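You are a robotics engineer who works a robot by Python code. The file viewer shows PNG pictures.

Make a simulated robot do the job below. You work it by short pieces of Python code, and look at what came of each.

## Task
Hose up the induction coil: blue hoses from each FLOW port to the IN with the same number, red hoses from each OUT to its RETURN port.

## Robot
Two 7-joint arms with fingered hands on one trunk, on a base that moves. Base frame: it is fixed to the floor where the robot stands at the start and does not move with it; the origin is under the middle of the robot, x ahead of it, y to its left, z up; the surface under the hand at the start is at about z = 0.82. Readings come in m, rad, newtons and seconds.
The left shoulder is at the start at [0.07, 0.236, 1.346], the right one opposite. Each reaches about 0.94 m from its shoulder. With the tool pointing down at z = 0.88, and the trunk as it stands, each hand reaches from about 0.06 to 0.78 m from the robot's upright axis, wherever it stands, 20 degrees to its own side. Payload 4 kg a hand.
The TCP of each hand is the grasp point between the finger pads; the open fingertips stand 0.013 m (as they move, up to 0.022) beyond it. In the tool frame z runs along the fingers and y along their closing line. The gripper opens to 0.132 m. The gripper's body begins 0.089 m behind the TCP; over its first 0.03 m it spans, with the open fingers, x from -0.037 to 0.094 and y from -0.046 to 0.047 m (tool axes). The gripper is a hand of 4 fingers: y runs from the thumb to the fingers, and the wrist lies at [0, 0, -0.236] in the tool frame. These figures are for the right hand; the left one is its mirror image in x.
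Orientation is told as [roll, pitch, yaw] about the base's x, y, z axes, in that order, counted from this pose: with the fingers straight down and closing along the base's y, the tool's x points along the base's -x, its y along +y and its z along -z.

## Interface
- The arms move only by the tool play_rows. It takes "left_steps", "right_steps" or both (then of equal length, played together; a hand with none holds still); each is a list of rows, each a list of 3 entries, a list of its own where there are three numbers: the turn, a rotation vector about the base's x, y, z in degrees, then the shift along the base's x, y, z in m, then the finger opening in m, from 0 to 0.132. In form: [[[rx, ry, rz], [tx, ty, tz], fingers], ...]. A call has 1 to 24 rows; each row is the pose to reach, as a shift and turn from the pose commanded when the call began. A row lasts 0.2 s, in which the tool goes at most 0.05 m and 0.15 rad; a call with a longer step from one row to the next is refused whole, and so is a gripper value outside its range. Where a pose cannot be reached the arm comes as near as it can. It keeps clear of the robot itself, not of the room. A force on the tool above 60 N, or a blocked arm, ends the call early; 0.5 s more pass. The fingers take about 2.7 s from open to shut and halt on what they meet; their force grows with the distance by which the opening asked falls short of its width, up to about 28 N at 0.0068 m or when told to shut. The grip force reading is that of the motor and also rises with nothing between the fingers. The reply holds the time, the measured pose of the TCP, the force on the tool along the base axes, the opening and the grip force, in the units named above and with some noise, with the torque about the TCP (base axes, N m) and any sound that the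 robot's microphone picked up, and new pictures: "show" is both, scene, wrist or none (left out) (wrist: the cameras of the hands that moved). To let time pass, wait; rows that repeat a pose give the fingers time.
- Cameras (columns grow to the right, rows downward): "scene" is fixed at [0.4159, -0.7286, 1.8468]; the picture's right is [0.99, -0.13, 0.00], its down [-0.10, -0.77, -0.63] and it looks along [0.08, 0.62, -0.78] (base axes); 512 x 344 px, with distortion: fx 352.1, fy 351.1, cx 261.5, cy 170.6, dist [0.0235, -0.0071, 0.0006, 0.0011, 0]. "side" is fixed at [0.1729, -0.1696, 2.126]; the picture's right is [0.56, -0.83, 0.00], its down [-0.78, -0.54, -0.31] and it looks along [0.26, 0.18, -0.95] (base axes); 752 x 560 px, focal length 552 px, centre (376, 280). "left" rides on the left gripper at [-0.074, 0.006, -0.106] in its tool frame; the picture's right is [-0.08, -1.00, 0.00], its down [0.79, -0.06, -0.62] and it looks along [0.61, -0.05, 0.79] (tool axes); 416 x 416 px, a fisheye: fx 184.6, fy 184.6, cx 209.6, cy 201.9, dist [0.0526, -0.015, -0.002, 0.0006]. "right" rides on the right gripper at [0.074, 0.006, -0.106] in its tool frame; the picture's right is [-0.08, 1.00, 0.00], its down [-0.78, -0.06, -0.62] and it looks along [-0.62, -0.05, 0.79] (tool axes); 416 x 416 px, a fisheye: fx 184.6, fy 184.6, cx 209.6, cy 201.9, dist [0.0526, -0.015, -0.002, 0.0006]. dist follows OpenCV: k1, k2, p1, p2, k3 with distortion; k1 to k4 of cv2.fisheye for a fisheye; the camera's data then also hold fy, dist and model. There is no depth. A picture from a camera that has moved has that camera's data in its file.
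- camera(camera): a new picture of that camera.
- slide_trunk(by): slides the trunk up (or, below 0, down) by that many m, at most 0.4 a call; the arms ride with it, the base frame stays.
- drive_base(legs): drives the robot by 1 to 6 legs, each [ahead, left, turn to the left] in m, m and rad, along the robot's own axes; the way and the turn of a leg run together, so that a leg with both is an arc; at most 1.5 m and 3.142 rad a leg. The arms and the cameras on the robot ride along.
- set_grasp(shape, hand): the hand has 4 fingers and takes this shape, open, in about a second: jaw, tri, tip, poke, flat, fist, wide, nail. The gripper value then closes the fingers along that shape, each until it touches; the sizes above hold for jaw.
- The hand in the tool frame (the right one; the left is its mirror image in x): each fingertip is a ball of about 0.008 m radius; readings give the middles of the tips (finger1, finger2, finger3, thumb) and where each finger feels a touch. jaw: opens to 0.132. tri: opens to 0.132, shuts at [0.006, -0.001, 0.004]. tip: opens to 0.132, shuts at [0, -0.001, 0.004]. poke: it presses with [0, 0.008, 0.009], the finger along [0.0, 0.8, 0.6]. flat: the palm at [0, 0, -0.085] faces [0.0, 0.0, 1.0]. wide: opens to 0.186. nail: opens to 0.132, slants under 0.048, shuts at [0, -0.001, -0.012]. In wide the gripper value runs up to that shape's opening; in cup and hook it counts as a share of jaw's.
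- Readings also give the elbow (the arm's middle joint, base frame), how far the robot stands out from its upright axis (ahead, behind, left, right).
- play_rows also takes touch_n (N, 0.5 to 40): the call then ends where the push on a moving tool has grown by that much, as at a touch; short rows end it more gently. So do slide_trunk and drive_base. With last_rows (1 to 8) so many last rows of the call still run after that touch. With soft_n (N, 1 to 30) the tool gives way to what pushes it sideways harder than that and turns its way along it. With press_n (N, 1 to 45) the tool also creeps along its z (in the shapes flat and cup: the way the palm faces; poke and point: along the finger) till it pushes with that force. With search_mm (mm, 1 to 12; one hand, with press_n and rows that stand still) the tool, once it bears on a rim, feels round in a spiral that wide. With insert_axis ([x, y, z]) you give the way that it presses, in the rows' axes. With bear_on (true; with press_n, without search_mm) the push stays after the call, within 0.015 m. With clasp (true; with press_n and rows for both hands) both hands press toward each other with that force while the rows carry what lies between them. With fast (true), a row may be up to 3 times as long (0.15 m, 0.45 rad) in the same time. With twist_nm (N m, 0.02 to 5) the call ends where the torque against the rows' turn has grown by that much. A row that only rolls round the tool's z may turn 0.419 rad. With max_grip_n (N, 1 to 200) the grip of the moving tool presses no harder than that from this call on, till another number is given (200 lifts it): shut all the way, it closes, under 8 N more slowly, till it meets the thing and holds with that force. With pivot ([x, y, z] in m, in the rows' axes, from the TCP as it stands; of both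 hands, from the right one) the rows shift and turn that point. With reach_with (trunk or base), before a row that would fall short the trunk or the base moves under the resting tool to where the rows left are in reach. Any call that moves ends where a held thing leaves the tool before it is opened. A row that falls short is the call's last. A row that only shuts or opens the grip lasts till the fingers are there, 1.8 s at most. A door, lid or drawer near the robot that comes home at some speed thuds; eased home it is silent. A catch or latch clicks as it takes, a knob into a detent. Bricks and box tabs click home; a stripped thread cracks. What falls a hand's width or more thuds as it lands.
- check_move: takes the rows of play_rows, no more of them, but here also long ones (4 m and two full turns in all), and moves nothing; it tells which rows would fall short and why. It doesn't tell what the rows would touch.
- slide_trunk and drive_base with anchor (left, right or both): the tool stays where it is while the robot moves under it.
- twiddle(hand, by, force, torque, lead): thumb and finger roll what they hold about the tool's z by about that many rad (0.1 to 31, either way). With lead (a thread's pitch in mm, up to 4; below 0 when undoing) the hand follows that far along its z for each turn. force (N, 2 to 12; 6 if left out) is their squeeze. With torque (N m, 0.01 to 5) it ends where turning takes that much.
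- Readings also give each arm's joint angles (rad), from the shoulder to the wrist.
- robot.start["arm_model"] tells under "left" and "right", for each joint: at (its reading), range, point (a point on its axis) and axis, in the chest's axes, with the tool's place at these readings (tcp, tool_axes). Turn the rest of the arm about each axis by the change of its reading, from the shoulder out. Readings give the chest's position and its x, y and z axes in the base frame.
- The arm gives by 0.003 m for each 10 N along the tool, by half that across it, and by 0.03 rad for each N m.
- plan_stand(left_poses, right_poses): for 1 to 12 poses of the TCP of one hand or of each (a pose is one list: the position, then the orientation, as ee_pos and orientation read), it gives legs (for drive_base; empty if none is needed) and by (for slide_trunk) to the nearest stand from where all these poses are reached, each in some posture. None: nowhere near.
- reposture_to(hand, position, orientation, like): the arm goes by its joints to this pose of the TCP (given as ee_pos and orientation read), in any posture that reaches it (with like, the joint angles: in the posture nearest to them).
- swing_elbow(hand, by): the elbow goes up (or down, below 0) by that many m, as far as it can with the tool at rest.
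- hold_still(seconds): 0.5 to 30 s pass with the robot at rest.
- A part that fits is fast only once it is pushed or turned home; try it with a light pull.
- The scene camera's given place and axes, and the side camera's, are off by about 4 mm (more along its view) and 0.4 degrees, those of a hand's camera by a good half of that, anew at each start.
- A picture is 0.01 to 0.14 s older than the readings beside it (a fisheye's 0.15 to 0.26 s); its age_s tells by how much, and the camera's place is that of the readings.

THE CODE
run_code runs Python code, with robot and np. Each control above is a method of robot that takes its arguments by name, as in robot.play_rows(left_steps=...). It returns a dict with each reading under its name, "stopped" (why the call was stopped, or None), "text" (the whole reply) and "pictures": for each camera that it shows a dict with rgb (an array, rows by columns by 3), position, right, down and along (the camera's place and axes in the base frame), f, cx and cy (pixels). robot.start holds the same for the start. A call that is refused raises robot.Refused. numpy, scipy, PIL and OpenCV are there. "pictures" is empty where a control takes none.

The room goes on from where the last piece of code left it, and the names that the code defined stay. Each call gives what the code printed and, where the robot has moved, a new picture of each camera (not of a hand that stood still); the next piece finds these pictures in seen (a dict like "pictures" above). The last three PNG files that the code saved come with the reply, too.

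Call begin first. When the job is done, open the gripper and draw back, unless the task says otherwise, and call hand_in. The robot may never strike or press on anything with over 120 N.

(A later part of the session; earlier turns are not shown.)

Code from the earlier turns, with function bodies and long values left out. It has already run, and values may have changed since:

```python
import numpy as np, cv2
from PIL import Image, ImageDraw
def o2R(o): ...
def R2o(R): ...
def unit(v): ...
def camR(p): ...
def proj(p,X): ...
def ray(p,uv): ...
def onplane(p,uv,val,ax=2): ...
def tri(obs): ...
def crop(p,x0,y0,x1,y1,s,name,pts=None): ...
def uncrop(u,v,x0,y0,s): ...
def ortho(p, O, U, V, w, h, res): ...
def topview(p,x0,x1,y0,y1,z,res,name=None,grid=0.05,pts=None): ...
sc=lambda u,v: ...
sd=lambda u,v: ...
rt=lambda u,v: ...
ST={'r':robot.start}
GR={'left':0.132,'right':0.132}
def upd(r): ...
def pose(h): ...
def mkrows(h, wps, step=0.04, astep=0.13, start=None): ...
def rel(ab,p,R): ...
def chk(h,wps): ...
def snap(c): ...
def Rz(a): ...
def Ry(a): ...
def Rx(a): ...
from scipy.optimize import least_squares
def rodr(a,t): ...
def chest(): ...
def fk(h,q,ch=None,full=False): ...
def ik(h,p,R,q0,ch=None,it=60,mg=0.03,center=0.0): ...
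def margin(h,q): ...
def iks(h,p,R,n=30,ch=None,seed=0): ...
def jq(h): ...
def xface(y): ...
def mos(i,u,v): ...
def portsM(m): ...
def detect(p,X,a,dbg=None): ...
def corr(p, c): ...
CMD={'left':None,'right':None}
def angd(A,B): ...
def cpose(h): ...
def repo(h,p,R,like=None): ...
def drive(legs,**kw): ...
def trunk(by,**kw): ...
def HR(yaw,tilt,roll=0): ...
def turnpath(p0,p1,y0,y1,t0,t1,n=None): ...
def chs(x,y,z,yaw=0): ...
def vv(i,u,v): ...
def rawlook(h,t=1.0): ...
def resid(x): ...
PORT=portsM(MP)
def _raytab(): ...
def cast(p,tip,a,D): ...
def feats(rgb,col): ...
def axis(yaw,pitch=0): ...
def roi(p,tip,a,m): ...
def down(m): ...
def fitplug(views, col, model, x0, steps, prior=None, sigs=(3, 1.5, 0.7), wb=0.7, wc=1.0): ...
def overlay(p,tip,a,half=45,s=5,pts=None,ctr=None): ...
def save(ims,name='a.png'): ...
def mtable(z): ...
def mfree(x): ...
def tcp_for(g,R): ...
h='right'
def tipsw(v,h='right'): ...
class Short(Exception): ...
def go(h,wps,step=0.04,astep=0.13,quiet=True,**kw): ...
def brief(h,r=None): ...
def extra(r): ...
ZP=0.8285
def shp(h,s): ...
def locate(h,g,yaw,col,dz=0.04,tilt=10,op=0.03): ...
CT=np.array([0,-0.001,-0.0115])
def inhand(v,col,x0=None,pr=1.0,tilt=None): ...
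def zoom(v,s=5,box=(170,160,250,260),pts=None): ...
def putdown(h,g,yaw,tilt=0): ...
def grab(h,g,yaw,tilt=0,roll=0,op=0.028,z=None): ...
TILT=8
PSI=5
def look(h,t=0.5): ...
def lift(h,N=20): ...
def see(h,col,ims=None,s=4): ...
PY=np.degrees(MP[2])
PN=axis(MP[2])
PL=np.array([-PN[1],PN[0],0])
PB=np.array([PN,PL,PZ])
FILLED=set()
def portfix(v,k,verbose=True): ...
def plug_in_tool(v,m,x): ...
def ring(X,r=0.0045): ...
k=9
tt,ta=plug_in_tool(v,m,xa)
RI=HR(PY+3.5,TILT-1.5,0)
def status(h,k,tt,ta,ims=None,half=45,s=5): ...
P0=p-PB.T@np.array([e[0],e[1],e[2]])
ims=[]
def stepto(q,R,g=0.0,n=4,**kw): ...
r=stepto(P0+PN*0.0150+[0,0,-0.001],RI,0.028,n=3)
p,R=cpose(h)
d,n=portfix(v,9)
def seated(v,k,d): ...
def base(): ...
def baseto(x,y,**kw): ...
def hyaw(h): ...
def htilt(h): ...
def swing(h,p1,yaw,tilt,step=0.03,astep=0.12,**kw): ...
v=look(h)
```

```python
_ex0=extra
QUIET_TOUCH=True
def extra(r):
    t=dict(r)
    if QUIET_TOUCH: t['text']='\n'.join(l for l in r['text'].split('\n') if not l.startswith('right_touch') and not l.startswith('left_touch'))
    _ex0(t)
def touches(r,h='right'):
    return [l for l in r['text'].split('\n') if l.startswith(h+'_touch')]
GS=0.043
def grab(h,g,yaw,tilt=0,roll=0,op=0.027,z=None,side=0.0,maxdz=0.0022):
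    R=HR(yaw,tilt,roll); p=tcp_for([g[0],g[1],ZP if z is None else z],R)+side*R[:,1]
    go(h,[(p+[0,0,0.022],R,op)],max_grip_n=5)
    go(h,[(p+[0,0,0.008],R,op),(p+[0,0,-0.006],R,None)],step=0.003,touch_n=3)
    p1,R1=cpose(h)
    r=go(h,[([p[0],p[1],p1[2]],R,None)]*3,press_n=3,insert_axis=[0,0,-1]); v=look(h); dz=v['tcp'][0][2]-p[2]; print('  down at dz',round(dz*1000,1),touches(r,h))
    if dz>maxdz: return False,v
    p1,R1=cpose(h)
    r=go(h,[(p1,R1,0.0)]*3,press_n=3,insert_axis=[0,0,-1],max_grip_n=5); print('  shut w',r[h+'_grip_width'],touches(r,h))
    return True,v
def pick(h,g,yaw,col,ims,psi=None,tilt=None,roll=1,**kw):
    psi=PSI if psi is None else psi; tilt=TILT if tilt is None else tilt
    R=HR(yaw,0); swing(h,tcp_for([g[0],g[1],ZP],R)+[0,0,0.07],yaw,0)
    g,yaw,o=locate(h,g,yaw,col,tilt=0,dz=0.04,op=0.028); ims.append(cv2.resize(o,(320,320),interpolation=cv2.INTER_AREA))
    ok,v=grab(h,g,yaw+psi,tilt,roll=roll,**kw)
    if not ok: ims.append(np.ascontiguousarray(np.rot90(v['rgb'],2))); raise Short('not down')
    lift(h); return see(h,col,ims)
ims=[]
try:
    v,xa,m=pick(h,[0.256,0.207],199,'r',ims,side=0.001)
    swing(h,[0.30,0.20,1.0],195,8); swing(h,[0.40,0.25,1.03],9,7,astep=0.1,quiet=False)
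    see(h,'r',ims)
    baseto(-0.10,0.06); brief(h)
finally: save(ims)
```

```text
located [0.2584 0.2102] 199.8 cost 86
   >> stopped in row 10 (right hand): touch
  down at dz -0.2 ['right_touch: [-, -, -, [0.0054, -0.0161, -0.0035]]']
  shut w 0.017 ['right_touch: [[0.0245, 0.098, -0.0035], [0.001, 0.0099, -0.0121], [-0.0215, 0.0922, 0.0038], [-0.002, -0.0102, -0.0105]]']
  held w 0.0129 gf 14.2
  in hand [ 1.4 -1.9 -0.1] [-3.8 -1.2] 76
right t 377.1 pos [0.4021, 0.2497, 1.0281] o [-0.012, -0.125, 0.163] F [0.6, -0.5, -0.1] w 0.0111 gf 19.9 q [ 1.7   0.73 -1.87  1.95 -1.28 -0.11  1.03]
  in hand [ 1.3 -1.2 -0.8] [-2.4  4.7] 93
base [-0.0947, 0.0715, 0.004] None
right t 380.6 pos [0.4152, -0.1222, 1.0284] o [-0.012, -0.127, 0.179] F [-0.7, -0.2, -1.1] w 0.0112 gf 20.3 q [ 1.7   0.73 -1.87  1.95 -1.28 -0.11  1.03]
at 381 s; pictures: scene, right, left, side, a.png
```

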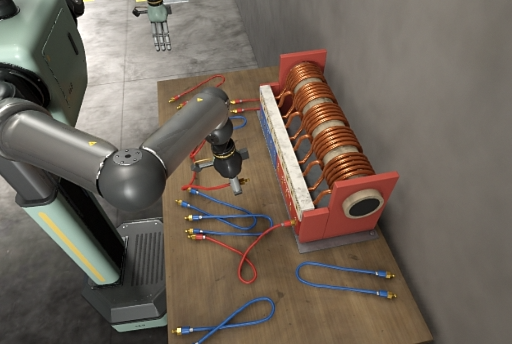

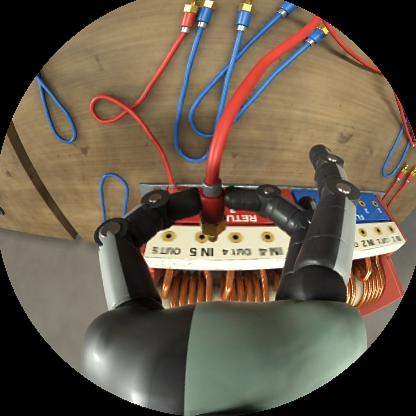

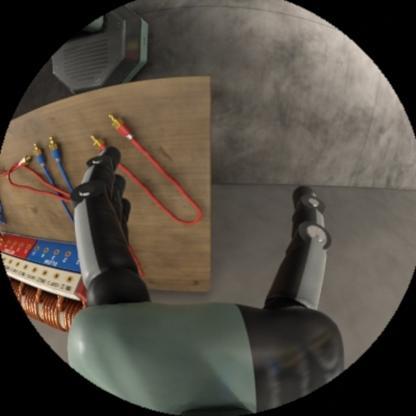

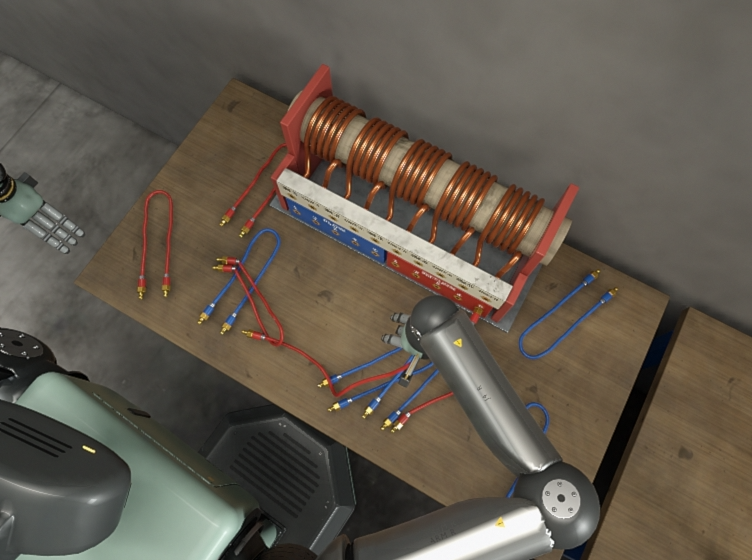

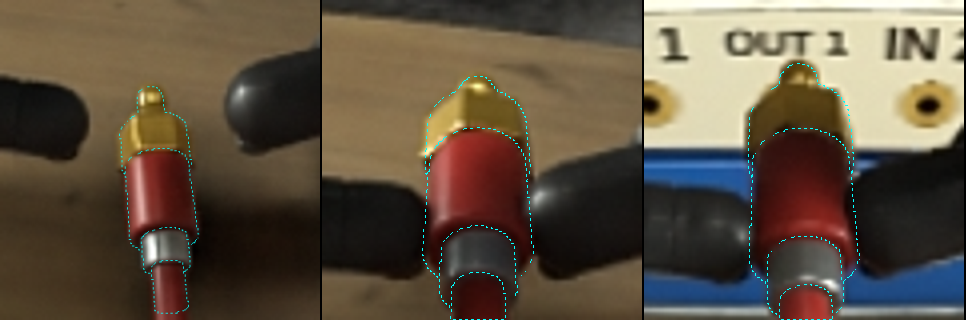

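```python
def Rins(ta,roll=0,dpitch=0,dyaw=0):
    # hand orientation that puts the plug's axis on the port's axis, with the given roll
    def f(x): return (PB@HR(PY+x[0],x[1],roll)@ta)[1:]-np.radians([dyaw,dpitch])
    x=least_squares(f,[3,7]).x; return HR(PY+x[0],x[1],roll),x
IN={}
def stage(h,k,col,ims,roll=0,off=None):
    off=([-0.075,0,0.005] if k<10 else [-0.03,0.028,0.05]) if off is None else off
    R=HR(PY+3,7,roll); tt=np.array([-0.0435,-0.003,-0.007]); q=PORT[k]+PB.T@off-R@tt
    p,_=cpose(h); mid=q+[0,0,max(0,min(0.04,p[2]-q[2]))]-PN*0.02
    go(h,[(mid,R,None),(q,R,None)],step=0.02)
    v,xa,m=see(h,col,ims); tt,ta=plug_in_tool(v,m,xa); IN.update(tt=tt,ta=ta,k=k,col=col,roll=roll); return xa
def approach(h,ims,dyaw=0.7):
    k,tt,ta=IN['k'],IN['tt'],IN['ta']; RI,x=Rins(ta,IN['roll'],dyaw=dyaw); IN['RI']=RI; print('  hand yaw,tilt',x.round(1))
    go(h,[(PORT[k]-PN*0.03-RI@tt,RI,None),(PORT[k]-PN*0.015-RI@tt,RI,None)],step=0.012)
    e,v=status(h,k,tt,ta)
    p,R=cpose(h); go(h,[(p-PB.T@(e-[-0.005,0,-0.0005]),RI,None)]*2,step=0.005)
    e,v=status(h,k,tt,ta,ims,half=40,s=4); p,R=cpose(h); IN['P0']=p-PB.T@(e-[0,0,-0.0005]); IN['e']=e
def stepto(h,q,R,g=0.0,n=4,**kw):
    p,R_=CMD[h]; r=upd(robot.play_rows(**{h+'_steps':rel([(q,R,g)]*n,p,R_)},**kw)); CMD[h]=(q,R); GR[h]=g; extra(r)
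    if r['stopped']: CMD[h]=None; brief(h,r); raise Short(r['stopped'])
    return PB@np.array(r.get(h+'_mean force',r[h+'_force'])),r
def depth(h):
    v=look(h); d,n=portfix(v,IN['k'],False); return PB@(v['tcp'][0]+v['tcp'][1]@IN['tt']-PORT[IN['k']]-d),v,d
def push(h,ims,Fmax=13):
    P0,RI=IN['P0'],IN['RI']; cpose(h); off=np.zeros(3)
    for dd in (-0.002,0.001,0.003,0.005,0.008,0.011,0.0135,0.0155,0.017,0.0185,0.020,0.0215,0.023):
        F,r=stepto(h,P0+PN*dd+off,RI,max_grip_n=25)
        print('   ',dd,'F',F.round(1),'T',r[h+'_torque'],'3rd' if touches(r,h) and touches(r,h)[0].count('[')>3 else '')
        if dd>0.002: off=off+PB.T@np.array([0,F[1],F[2]])*0.00015
        if dd<=0.005 and F[0]<-4.5:
            e,v,d=depth(h); print('  blocked at',(e*1000).round(1)); ims.append(zoom(v,4)); raise Short('blocked')
        if F[0]<-Fmax: break
    e,v,d=depth(h); print('  depth',(e*1000).round(1)); ims.append(zoom(v,4)); IN['dd']=dd; IN['off']=off; IN['F']=F; return e
def release(h,op=0.026):
    P0,RI=IN['P0'],IN['RI']; q=P0+PN*(IN['dd']+(IN['F'][0]+2)*0.00033)+IN['off']
    F,r=stepto(h,q,RI); F2,r=stepto(h,q,RI,op,n=3); print('  released',F.round(1),F2.round(1),r[h+'_grip_width'])
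    go(h,[(q-PN*0.006+[0,0,0.008],RI,None),(q-PN*0.02+[0,0,0.04],RI,None)],step=0.01); FILLED.add(IN['k'])
def verify(h,k,ims):
    go(h,[(PORT[k]-PN*0.06+PL*0.035+[0,0,0.035],HR(PY+25,0),0.05)],step=0.02)
    v=look(h); d,n=portfix(v,k); ims.append(overlay(v,*seated(v,k,d),half=40,s=4))
ims=[]
try:
    stage(h,8,'r',ims); approach(h,ims)
finally: save(ims)
```

```text
in hand [ 1.1 -0.9 -0.4] [-2.4  3.1] 188
  hand yaw,tilt [3.1 4.8]
  ports [5, 7, 8] shift(n,l,z) mm [-0.5  0.4  0.6] res 0.05
  tip-port (n,l,z) mm [-16.3   0.6  -0.1] axis [1.    0.014 0.002] F [-0.5  0.3 -0.4] ee-cam [-0.6 -0.2  0.3] cmd-cam [ 1.7 -0.9 -0.5]
  ports [5, 7] shift(n,l,z) mm [0.1 0.6 1. ] res 0.03
  tip-port (n,l,z) mm [-4.1  0.1 -1.6] axis [1.    0.015 0.001] F [ 0.2  0.1 -0.6] ee-cam [-0.4 -0.5 -0.7] cmd-cam [ 0.3 -1.2  0.2]
at 387 s; pictures: scene, right, side, a.png
```

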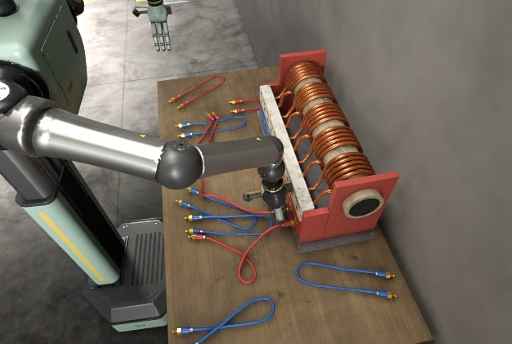

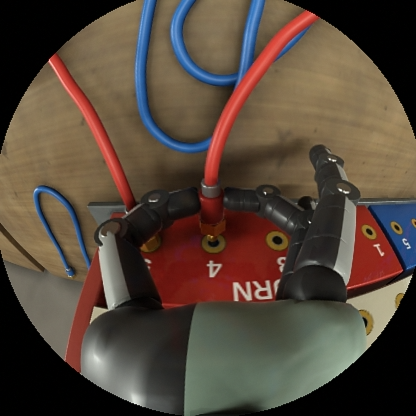

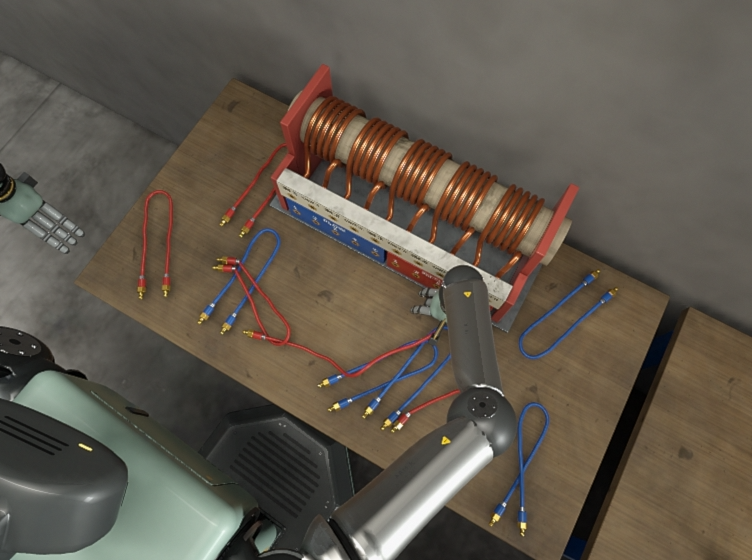

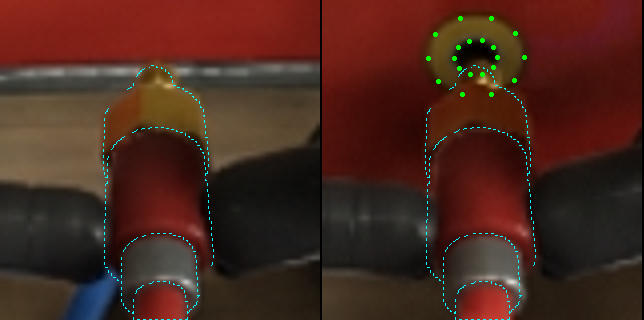

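```python
def push(h,ims,Fmax=12.5,tmin=7.5,ymin=5):
    P0,RI=IN['P0'],IN['RI']; cpose(h); off=np.zeros(3)
    _,x=Rins(IN['ta'],IN['roll'],dyaw=0.7); x2=np.array([max(x[0],ymin),max(x[1],tmin if IN['k']<10 else 0)])
    for dd in (-0.002,0.001,0.003,0.005,0.008,0.011,0.0135,0.0155,0.017,0.0185,0.020,0.0215,0.023):
        t=np.clip((dd-0.005)/0.0085,0,1); y=x+(x2-x)*t; R=HR(PY+y[0],y[1],IN['roll']); q=P0+PN*dd+off+RI@CT-R@CT
        F,r=stepto(h,q,R,max_grip_n=25)
        if dd>0.002: off=off+PB.T@np.array([0,F[1],F[2]])*0.00015
        if dd in (0.003,0.008) or dd>0.013 or F[0]<-3: print('   ',dd,'F',F.round(1),'T',r[h+'_torque'],touches(r,h)[0][12:] if touches(r,h) and touches(r,h)[0].count('[')>3 else '')
        if dd<=0.005 and F[0]<-4.5:
            e,v,d=depth(h); print('  blocked at',(e*1000).round(1)); ims.append(zoom(v,4)); raise Short('blocked')
        if F[0]<-Fmax: break
    e,v,d=depth(h); print('  depth',(e*1000).round(1)); ims.append(zoom(v,4)); IN['F']=F; return e
def release(h,op=0.026):
    q,R=CMD[h]; q=q+PN*(IN['F'][0]+2)*0.00033
    F,r=stepto(h,q,R); F2,r=stepto(h,q,R,op,n=3); print('  released',F.round(1),F2.round(1),r[h+'_grip_width'],touches(r,h))
    go(h,[(q-PN*0.006+[0,0,0.008],R,None),(q-PN*0.02+[0,0,0.04],R,None)],step=0.01); FILLED.add(IN['k'])
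ims=[]
try:
    e=push(h,ims)
    if e[0]>0.0125: release(h); verify(h,8,ims)
finally: save(ims)
```

```text
0.003 F [ 0.2 -0.1 -0.6] T [0.0, 0.0, -0.01] 
    0.008 F [-5.7 -0.3 -0.4] T [0.02, -0.05, -0.02] 
    0.011 F [-5.3 -0.2 -0.4] T [0.0, -0.05, -0.01] 
    0.0135 F [-8.7  0.1  0.4] T [0.01, -0.11, -0.08] 
    0.0155 F [-11.8   0.3   0.1] T [-0.02, -0.12, -0.05] 
    0.017 F [-13.5  -0.    0.4] T [0.03, -0.13, -0.04] 
  depth [11.9  1.   0.5]
at 396 s; pictures: scene, right, side, a.png
```

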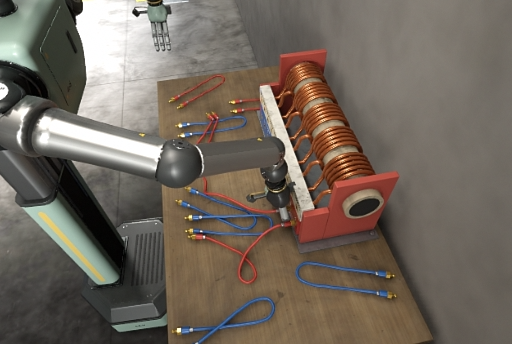

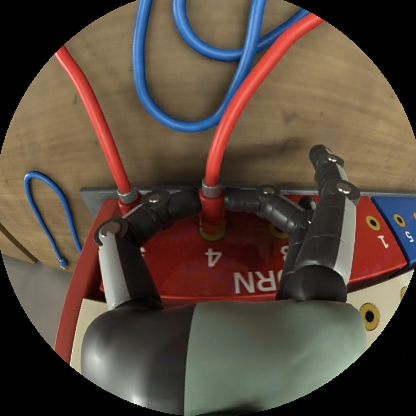

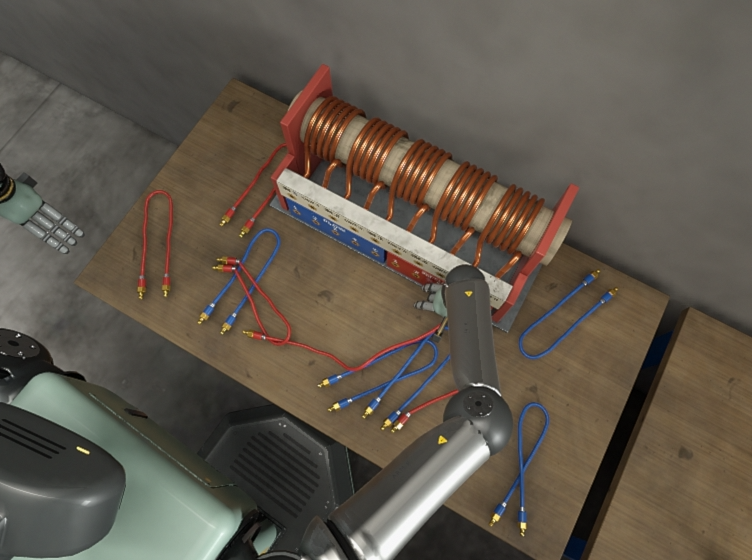

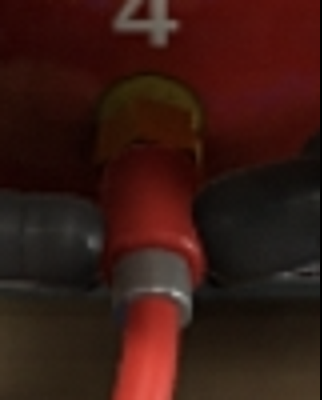

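```python
ims=[]
for i in range(4):
    q,R=CMD[h]; F,r=stepto(h,q+PN*0.0015,R); e,v,d=depth(h); IN['F']=F
    print('F',F.round(1),'T',r['right_torque'],(e*1000).round(1),touches(r)); ims.append(np.ascontiguousarray(np.rot90(np.array(crop(v,185,170,240,260,6,None,ring(PORT[8]+d,0.0102))),2)))
    if F[0]<-21: break
save([np.clip((i/255.)**0.6*255,0,255).astype(np.uint8) for i in ims])
```

```text
F [-15.5   0.7   0.4] T [0.02, -0.14, -0.11] [12.2  1.   0.3] ['right_touch: [-, [-0.0002, 0.0091, -0.0122], -, [-0.0005, -0.0095, -0.012]]']
F [-17.6  -0.2   0.8] T [0.03, -0.21, -0.11] [12.9  1.2  0.4] ['right_touch: [-, [-0.0003, 0.0089, -0.0115], -, [0.0003, -0.0096, -0.0121]]']
F [-19.4   0.4   0.7] T [0.0, -0.21, -0.03] [14.1  1.3  0.4] ['right_touch: [-, [0.0011, 0.0085, -0.0119], -, [-0.0003, -0.0094, -0.0125]]']
F [-20.5   0.1   0.8] T [0.0, -0.2, -0.08] [14.3  1.1  0.3] ['right_touch: [-, [0.0005, 0.0087, -0.0121], -, [0.0003, -0.0099, -0.0121]]']
at 402 s; pictures: scene, side, a.png
```

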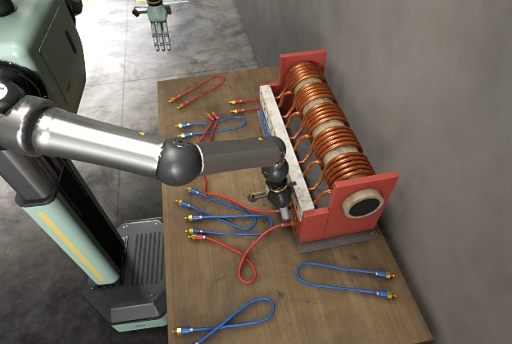

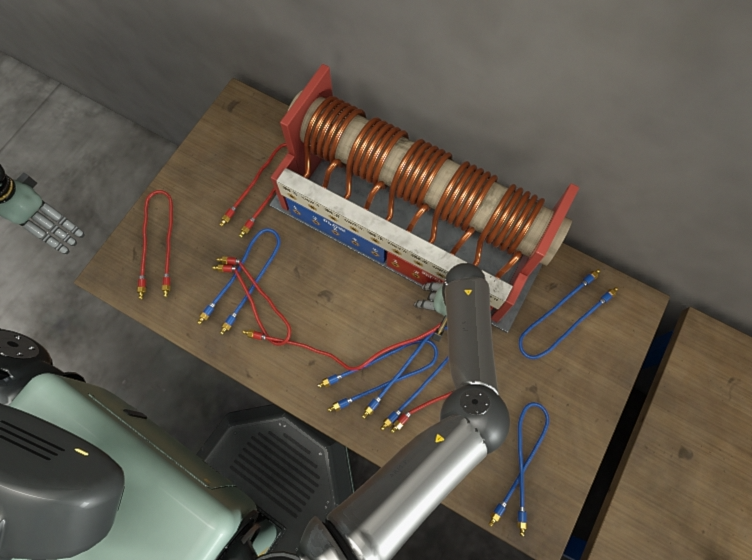

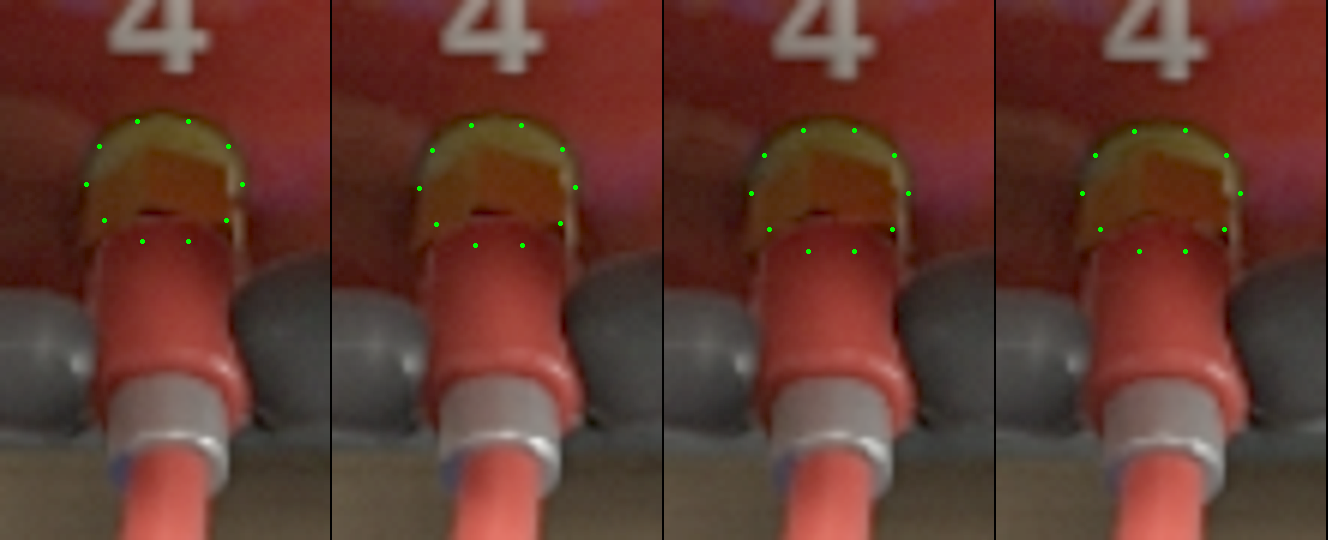

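```python
ims=[]
def gam(i): return np.clip((i/255.)**0.6*255,0,255).astype(np.uint8)
for i in range(4):
    q,R=CMD[h]; F,r=stepto(h,q+PN*0.0015,R,max_grip_n=200); e,v,d=depth(h); IN['F']=F
    print('F',F.round(1),(PB@v['F']).round(1),'T',r['right_torque'],(e*1000).round(1),r['right_grip_force'],touches(r)); ims.append(np.ascontiguousarray(np.rot90(np.array(crop(v,185,170,240,260,6,None,ring(PORT[8]+d,0.0102))),2)))
    if F[0]<-28: break
save([gam(i) for i in ims])
```

```text
>> heard: snap
F [-16.1   0.3   1.1] [-15.7   0.5   0.9] T [0.0, -0.15, -0.05] [18.2  1.1  0.4] 27.6 ['right_touch: [-, [0.0, 0.0092, -0.0118], -, [0.0002, -0.0102, -0.0115]]']
F [-18.7   0.    1.6] [-18.8   0.2   1.8] T [0.03, -0.21, -0.06] [18.4  1.2  0.3] 28.1 ['right_touch: [-, [0.0, 0.0093, -0.0134], -, [0.0, -0.0107, -0.0118]]']
F [-22.9   0.    2.6] [-23.    0.1   3. ] T [0.03, -0.29, -0.07] [18.7  1.2 -0.1] 27.8 ['right_touch: [-, [0.0004, 0.0083, -0.0133], -, [-0.0002, -0.0101, -0.0134]]']
F [-24.8   0.5   1.8] [-24.5  -0.1   1.6] T [0.01, -0.34, -0.07] [19.2  1.2  0.1] 27.6 ['right_touch: [-, [-0.0006, 0.009, -0.0133], [-0.0301, 0.0773, 0.0047], [-0.0005, -0.0104, -0.014]]']
at 407 s; pictures: scene, right, side, a.png
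```

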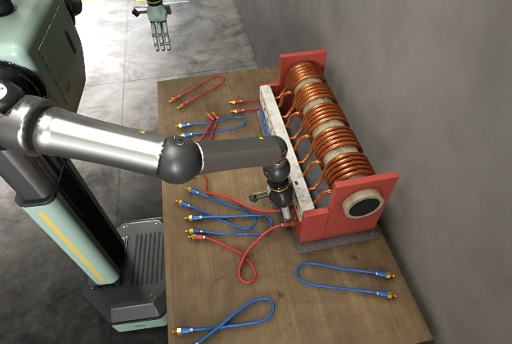

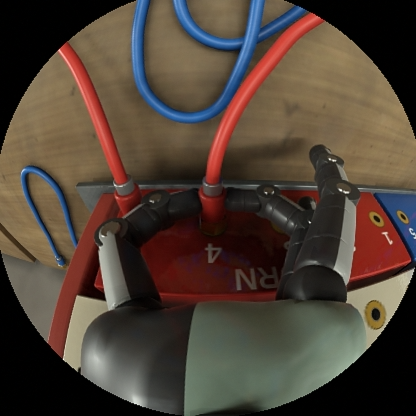

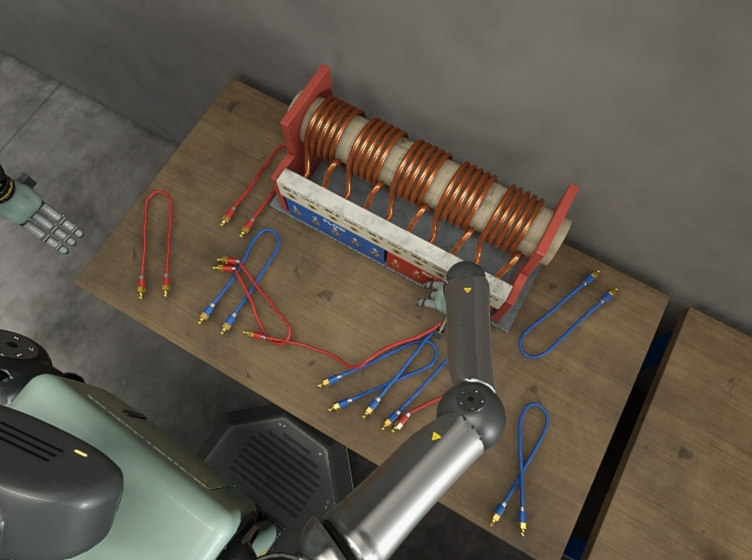

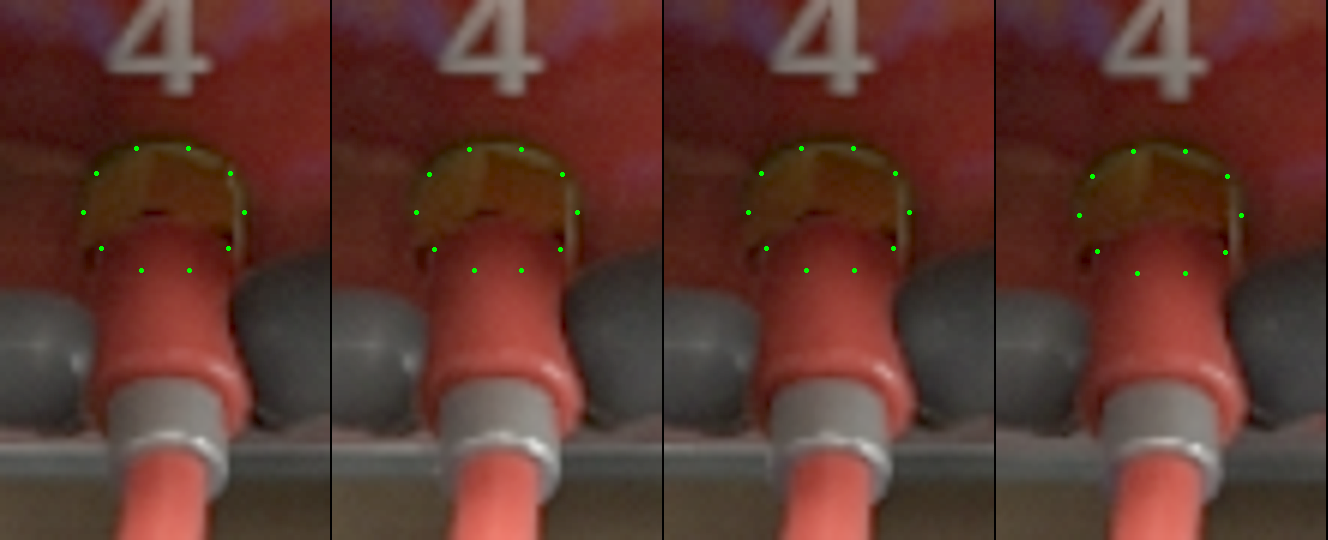

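```python
HEARD=[]
def upd(r):
    for l in r['text'].split('\n'):
        if l.startswith('heard'): HEARD.append((r.get('clock'),l)); print('   ##',l)
    if 'left_ee_pos' in r or 'right_ee_pos' in r:
        d=dict(ST['r']); d.update(r); ST['r']=d
    return r
release(h)
def inspect(h,k,z=None):
    # camera ahead of the hand, looking down along the face
    z=(0.92 if k<10 else 1.0) if z is None else z
    q=PORT[k]-PN*0.105; q[2]=z
    go(h,[(q,HR(PY+180,0),None)],step=0.02); return look(h)
def gapview(v,ks,w=0.14,res=0.0002):
    c=np.mean([PORT[k] for k in ks],0); O=c+PL*w/2+PN*0.015
    im=Image.fromarray(gam(ortho(v,O,-PL,-PN,w,0.07,res))); return np.array(im)
swing(h,[0.44,-0.13,0.97],PY+3,5); swing(h,[0.44,-0.13,0.97],PY+180,0)
v=inspect(h,8); brief(h)
save([gapview(v,[8,9]),overlay(v,*seated(v,9,np.zeros(3)),half=60,s=3)])
```

```text
released [-11.1   0.1  -0.2] [-1.   2.9  0.8] 0.0257 ['right_touch: [-, -, -, [0.0004, -0.0521, -0.0143]]']
right t 423.2 pos [0.4784, -0.1304, 0.9187] o [-0.001, -0.001, -3.063] F [0.5, -1.4, -0.4] w 0.0269 gf 0.0 q [ 1.63  0.45 -2.22  1.43 -0.95  0.13 -2.22]
at 423 s; pictures: scene, right, side, a.png
```

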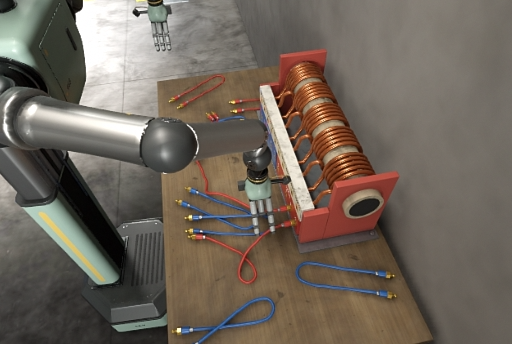

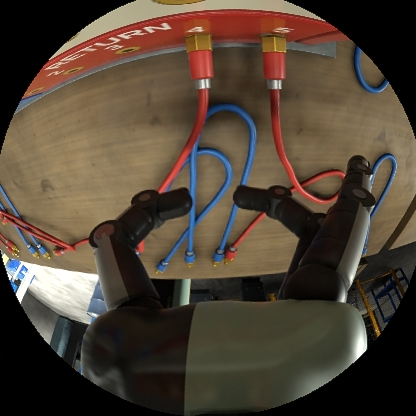

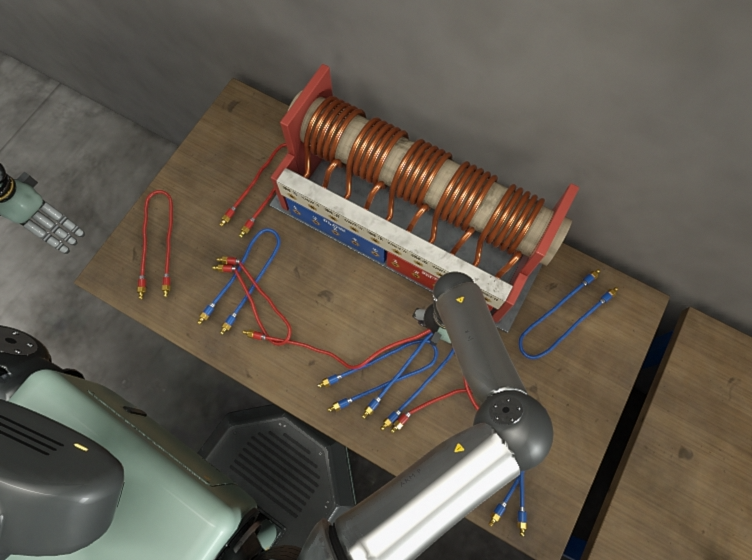

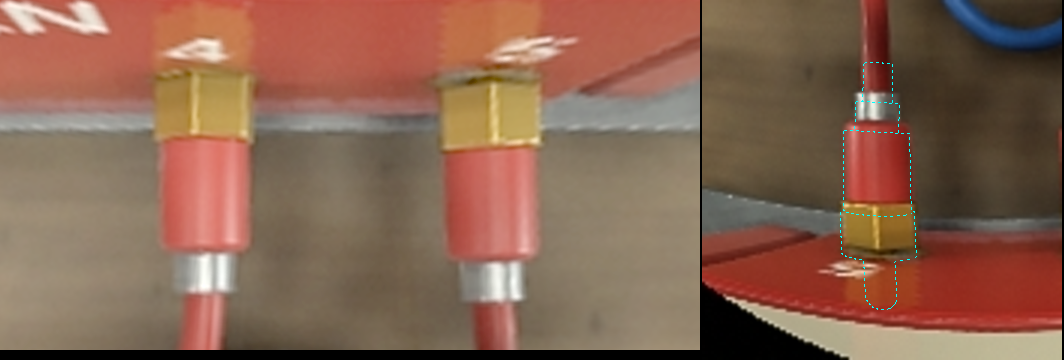

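```python
def snapped(n0): return any('snap' in l or 'click' in l for _,l in HEARD[n0:])
def shoulder(h,k,ims,d0=0.047,roll=5,Fmax=34,N=15):
    R=HR(PY+3,5,roll); g=PORT[k]-PN*d0
    go(h,[(tcp_for(g-PN*0.01+[0,0,0.05],R),R,0.028),(tcp_for(g+[0,0,0.025],R),R,0.028)],step=0.015)
    v=look(h); d,n=portfix(v,k); p,_=cpose(h); corr_=p-v['tcp'][0]+d
    q=tcp_for(g,R)+corr_; go(h,[(q,R,None)],step=0.005,touch_n=6); v=look(h); ims.append(gam(zoom(v,4)))
    cpose(h); q=CMD[h][0]
    F,r=stepto(h,q,R,0.0,max_grip_n=N); print('  shut',r[h+'_grip_width'],F.round(1),touches(r,h)); n0=len(HEARD)
    for i in range(16):
        q=q+PN*0.0015+PB.T@np.array([0,F[1],F[2]])*0.0001; F,r=stepto(h,q,R); print('   ',i,F.round(1),r[h+'_torque'],r[h+'_grip_width'],touches(r,h)[0][12:] if i%3==0 else '')
        if snapped(n0) or F[0]<-Fmax: break
    v=look(h); ims.append(gam(zoom(v,4))); IN['F']=F; IN['k']=k
    return snapped(n0)
ims=[]
swing(h,[0.46,-0.16,0.97],PY+180,0); swing(h,[0.48,-0.18,0.96],PY+3,5)
try:
    ok=shoulder(h,9,ims); print(ok)
finally: save(ims)
```

```text
no ports seen
  shut 0.0048 [-0.4  0.4 -0.2] ['right_touch: [-, [-0.0048, 0.0043, -0.01], -, [-0.0056, -0.0077, -0.0117]]']
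    0 [-4.5  0.2 -0.3] [0.0, -0.03, -0.01] 0.0039  [-, [-0.0053, 0.0043, -0.0112], -, [-0.0051, -0.007, -0.0109]]
    1 [-6.5  0.4  0.6] [0.04, -0.07, -0.03] 0.0039 
    2 [-10.9  -0.2   0.7] [0.01, -0.11, -0.05] 0.0039 
    3 [-11.5  -0.    0.6] [0.02, -0.15, -0.06] 0.0038  [-, [-0.0037, 0.005, -0.0109], -, [-0.0035, -0.0069, -0.0115]]
    4 [-14.7   0.2   0.8] [0.03, -0.17, -0.05] 0.0038 
   ## heard: snap
   >> heard: snap
    5 [-15.7   0.2   0.4] [-0.01, -0.16, -0.06] 0.0038 
True
at 444 s; pictures: scene, right, side, a.png
```

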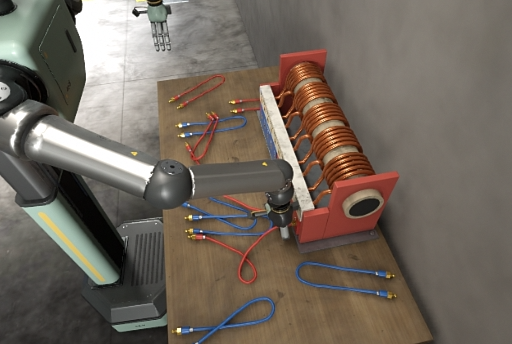

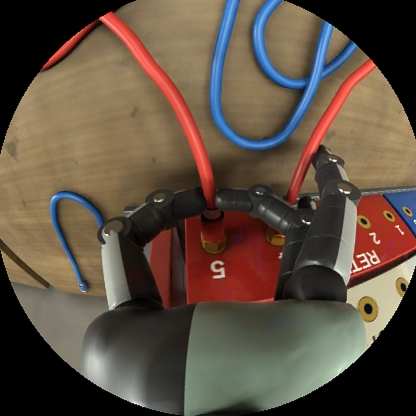

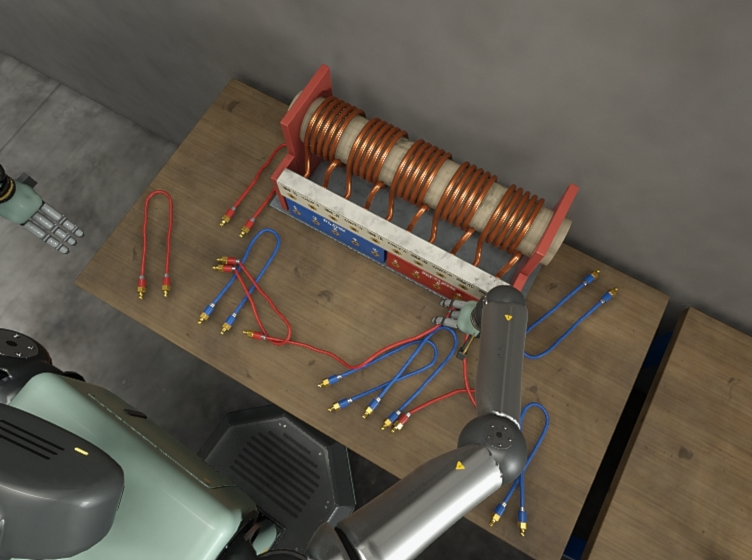

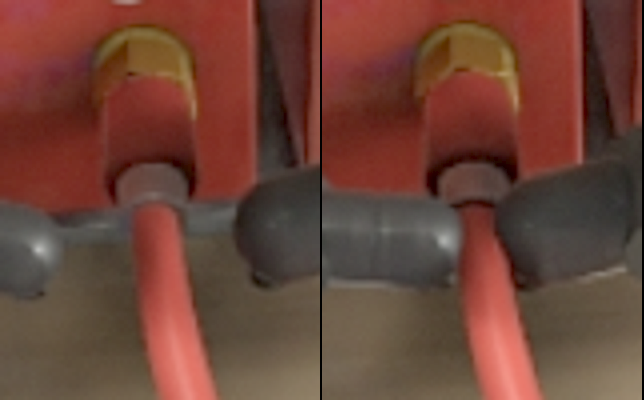

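```python
QH=True
def extra(r):
    t=dict(r); t['text']='\n'.join(l for l in r['text'].split('\n') if not l.startswith(('right_touch','left_touch','heard'))); _ex0(t)
release(h,op=0.022)
swing(h,[0.42,-0.15,0.99],PY,5); swing(h,[0.33,-0.10,0.99],180,0)
baseto(-0.10,0.50)
swing(h,[0.36,0.30,0.99],180,-10)
v=look(h)
topview(v,0.15,0.60,0.0,0.65,ZP,0.0006,'a.png')
```

```text
released [-8.5  0.3  0.4] [-0.2  0.1 -0.2] 0.0225 []
   >> stops so far: 1 | stopped in leg 1: the robot was blocked (the scanner: something stands in the base's way); the commanded pose is now the measured one
base [-0.1016, 0.4637, 0.008] stopped in leg 1: the robot was blocked (the scanner: something stands in the base's way); the commanded pose is now the measured one
   >> stops so far: 1
at 467 s; pictures: scene, right, left, side, a.png
```

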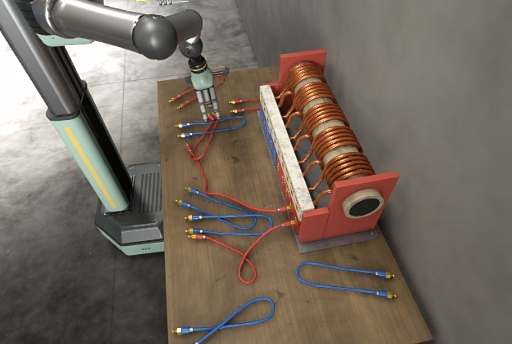

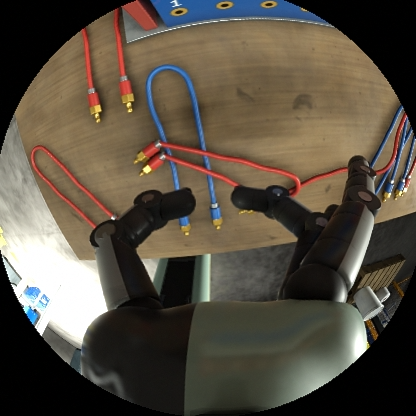

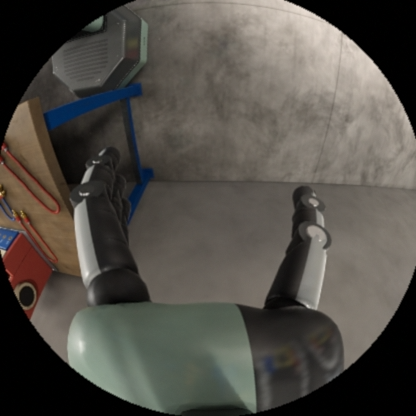

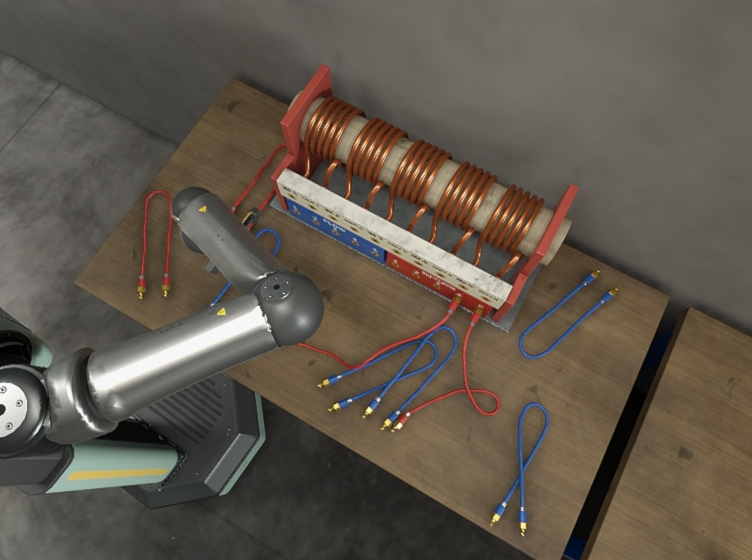

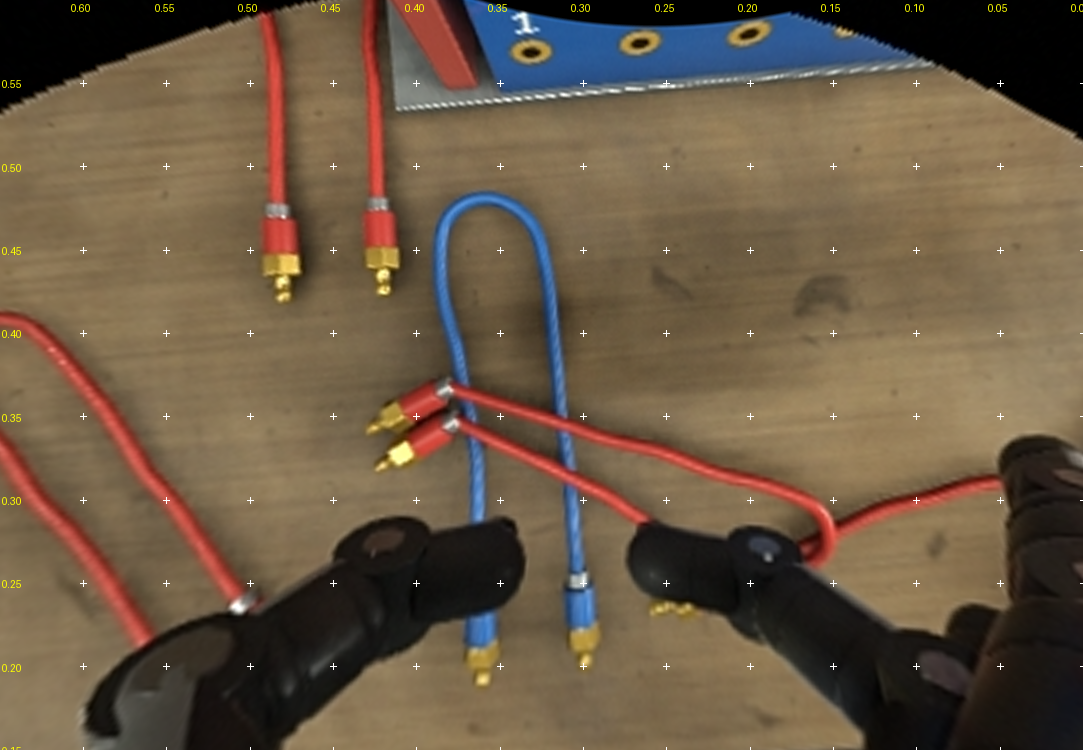

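```python
def extra(r):
    t=dict(r); t['text']='\n'.join(l for l in r['text'].split('\n') if not l.startswith(('right_touch','left_touch','heard','stops so far'))); _ex0(t)
swing(h,[0.31,0.27,0.94],75,-10)
v=look(h)
topview(v,0.15,0.45,0.05,0.45,0.824,0.0005,'a.png')
```

```text
at 471 s; pictures: scene, right, side, a.png
```

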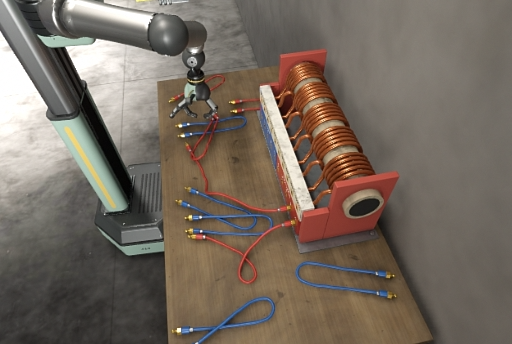

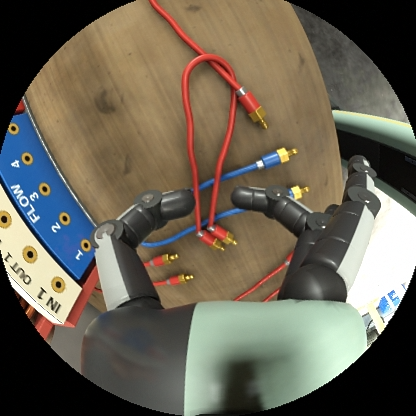

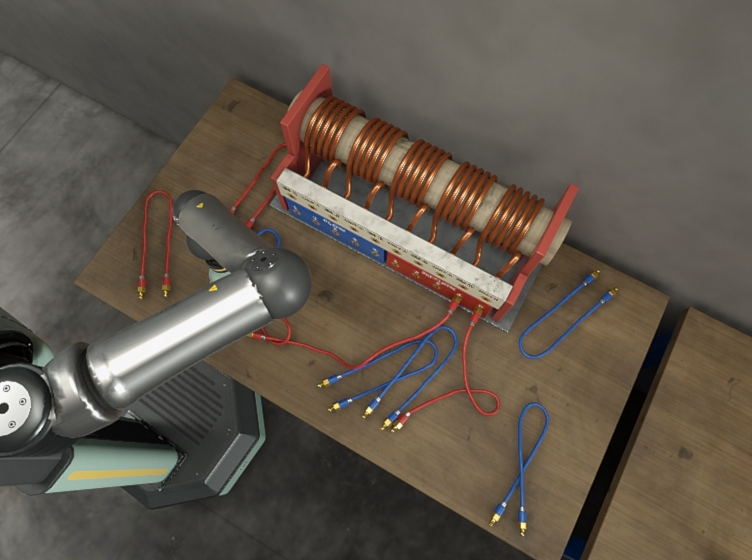

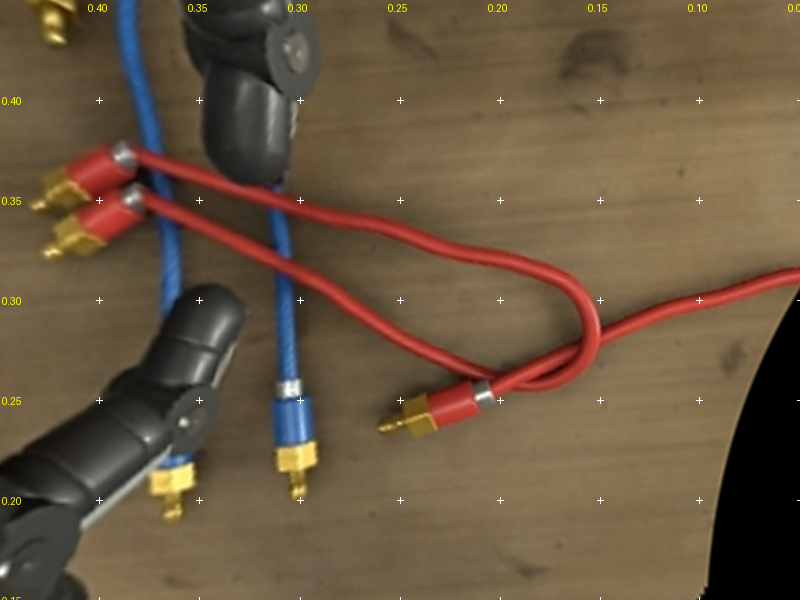

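```python
def hosegrab(h,g,yaw,roll=3,op=0.02,N=8):
    R=HR(yaw,0,roll); swing(h,tcp_for([g[0],g[1],ZP],R)+[0,0,0.05],yaw,0); go(h,[(None,R,op)]*2)
    ok,v=grab(h,g,yaw,0,roll=roll,op=op)
    if not ok: save([np.ascontiguousarray(np.rot90(v['rgb'],2))]); raise Short('not down')
    r=go(h,[(None,None,0.0)]*3,max_grip_n=N); p,R=cpose(h); r=go(h,[(p+[0,0,0.02],R,None)],step=0.008); print('  hose w',r[h+'_grip_width'],touches(r,h))
def drop(h,op=0.025,dz=0.006):
    p,R=cpose(h); q=p.copy(); q[2]=tcp_for([0,0,ZP],R)[2]+dz
    go(h,[(q,R,None)],step=0.008,touch_n=5,max_grip_n=5); go(h,[(None,None,op)]*3); p,R=cpose(h); go(h,[(p+[0,0,0.05],R,None)],step=0.015)
hosegrab(h,[0.327,0.222],73)
swing(h,[0.40,0.19,0.86],90,0,step=0.015); swing(h,[0.485,0.12,0.85],115,0,step=0.015)
drop(h)
swing(h,[0.38,0.30,0.96],100,-10)
v=look(h)
topview(v,0.15,0.56,0.0,0.5,0.826,0.0006,'a.png')
```

```text
>> stopped in row 10 (right hand): touch
  down at dz -0.6 ['right_touch: [-, -, -, [0.0, -0.0203, -0.0036]]']
  shut w 0.0 ['right_touch: [[0.0198, 0.0805, -0.017], -, -, -]']
  hose w 0.0 []
   >> stopped in row 4 (right hand): touch
at 493 s; pictures: scene, right, side, a.png
```

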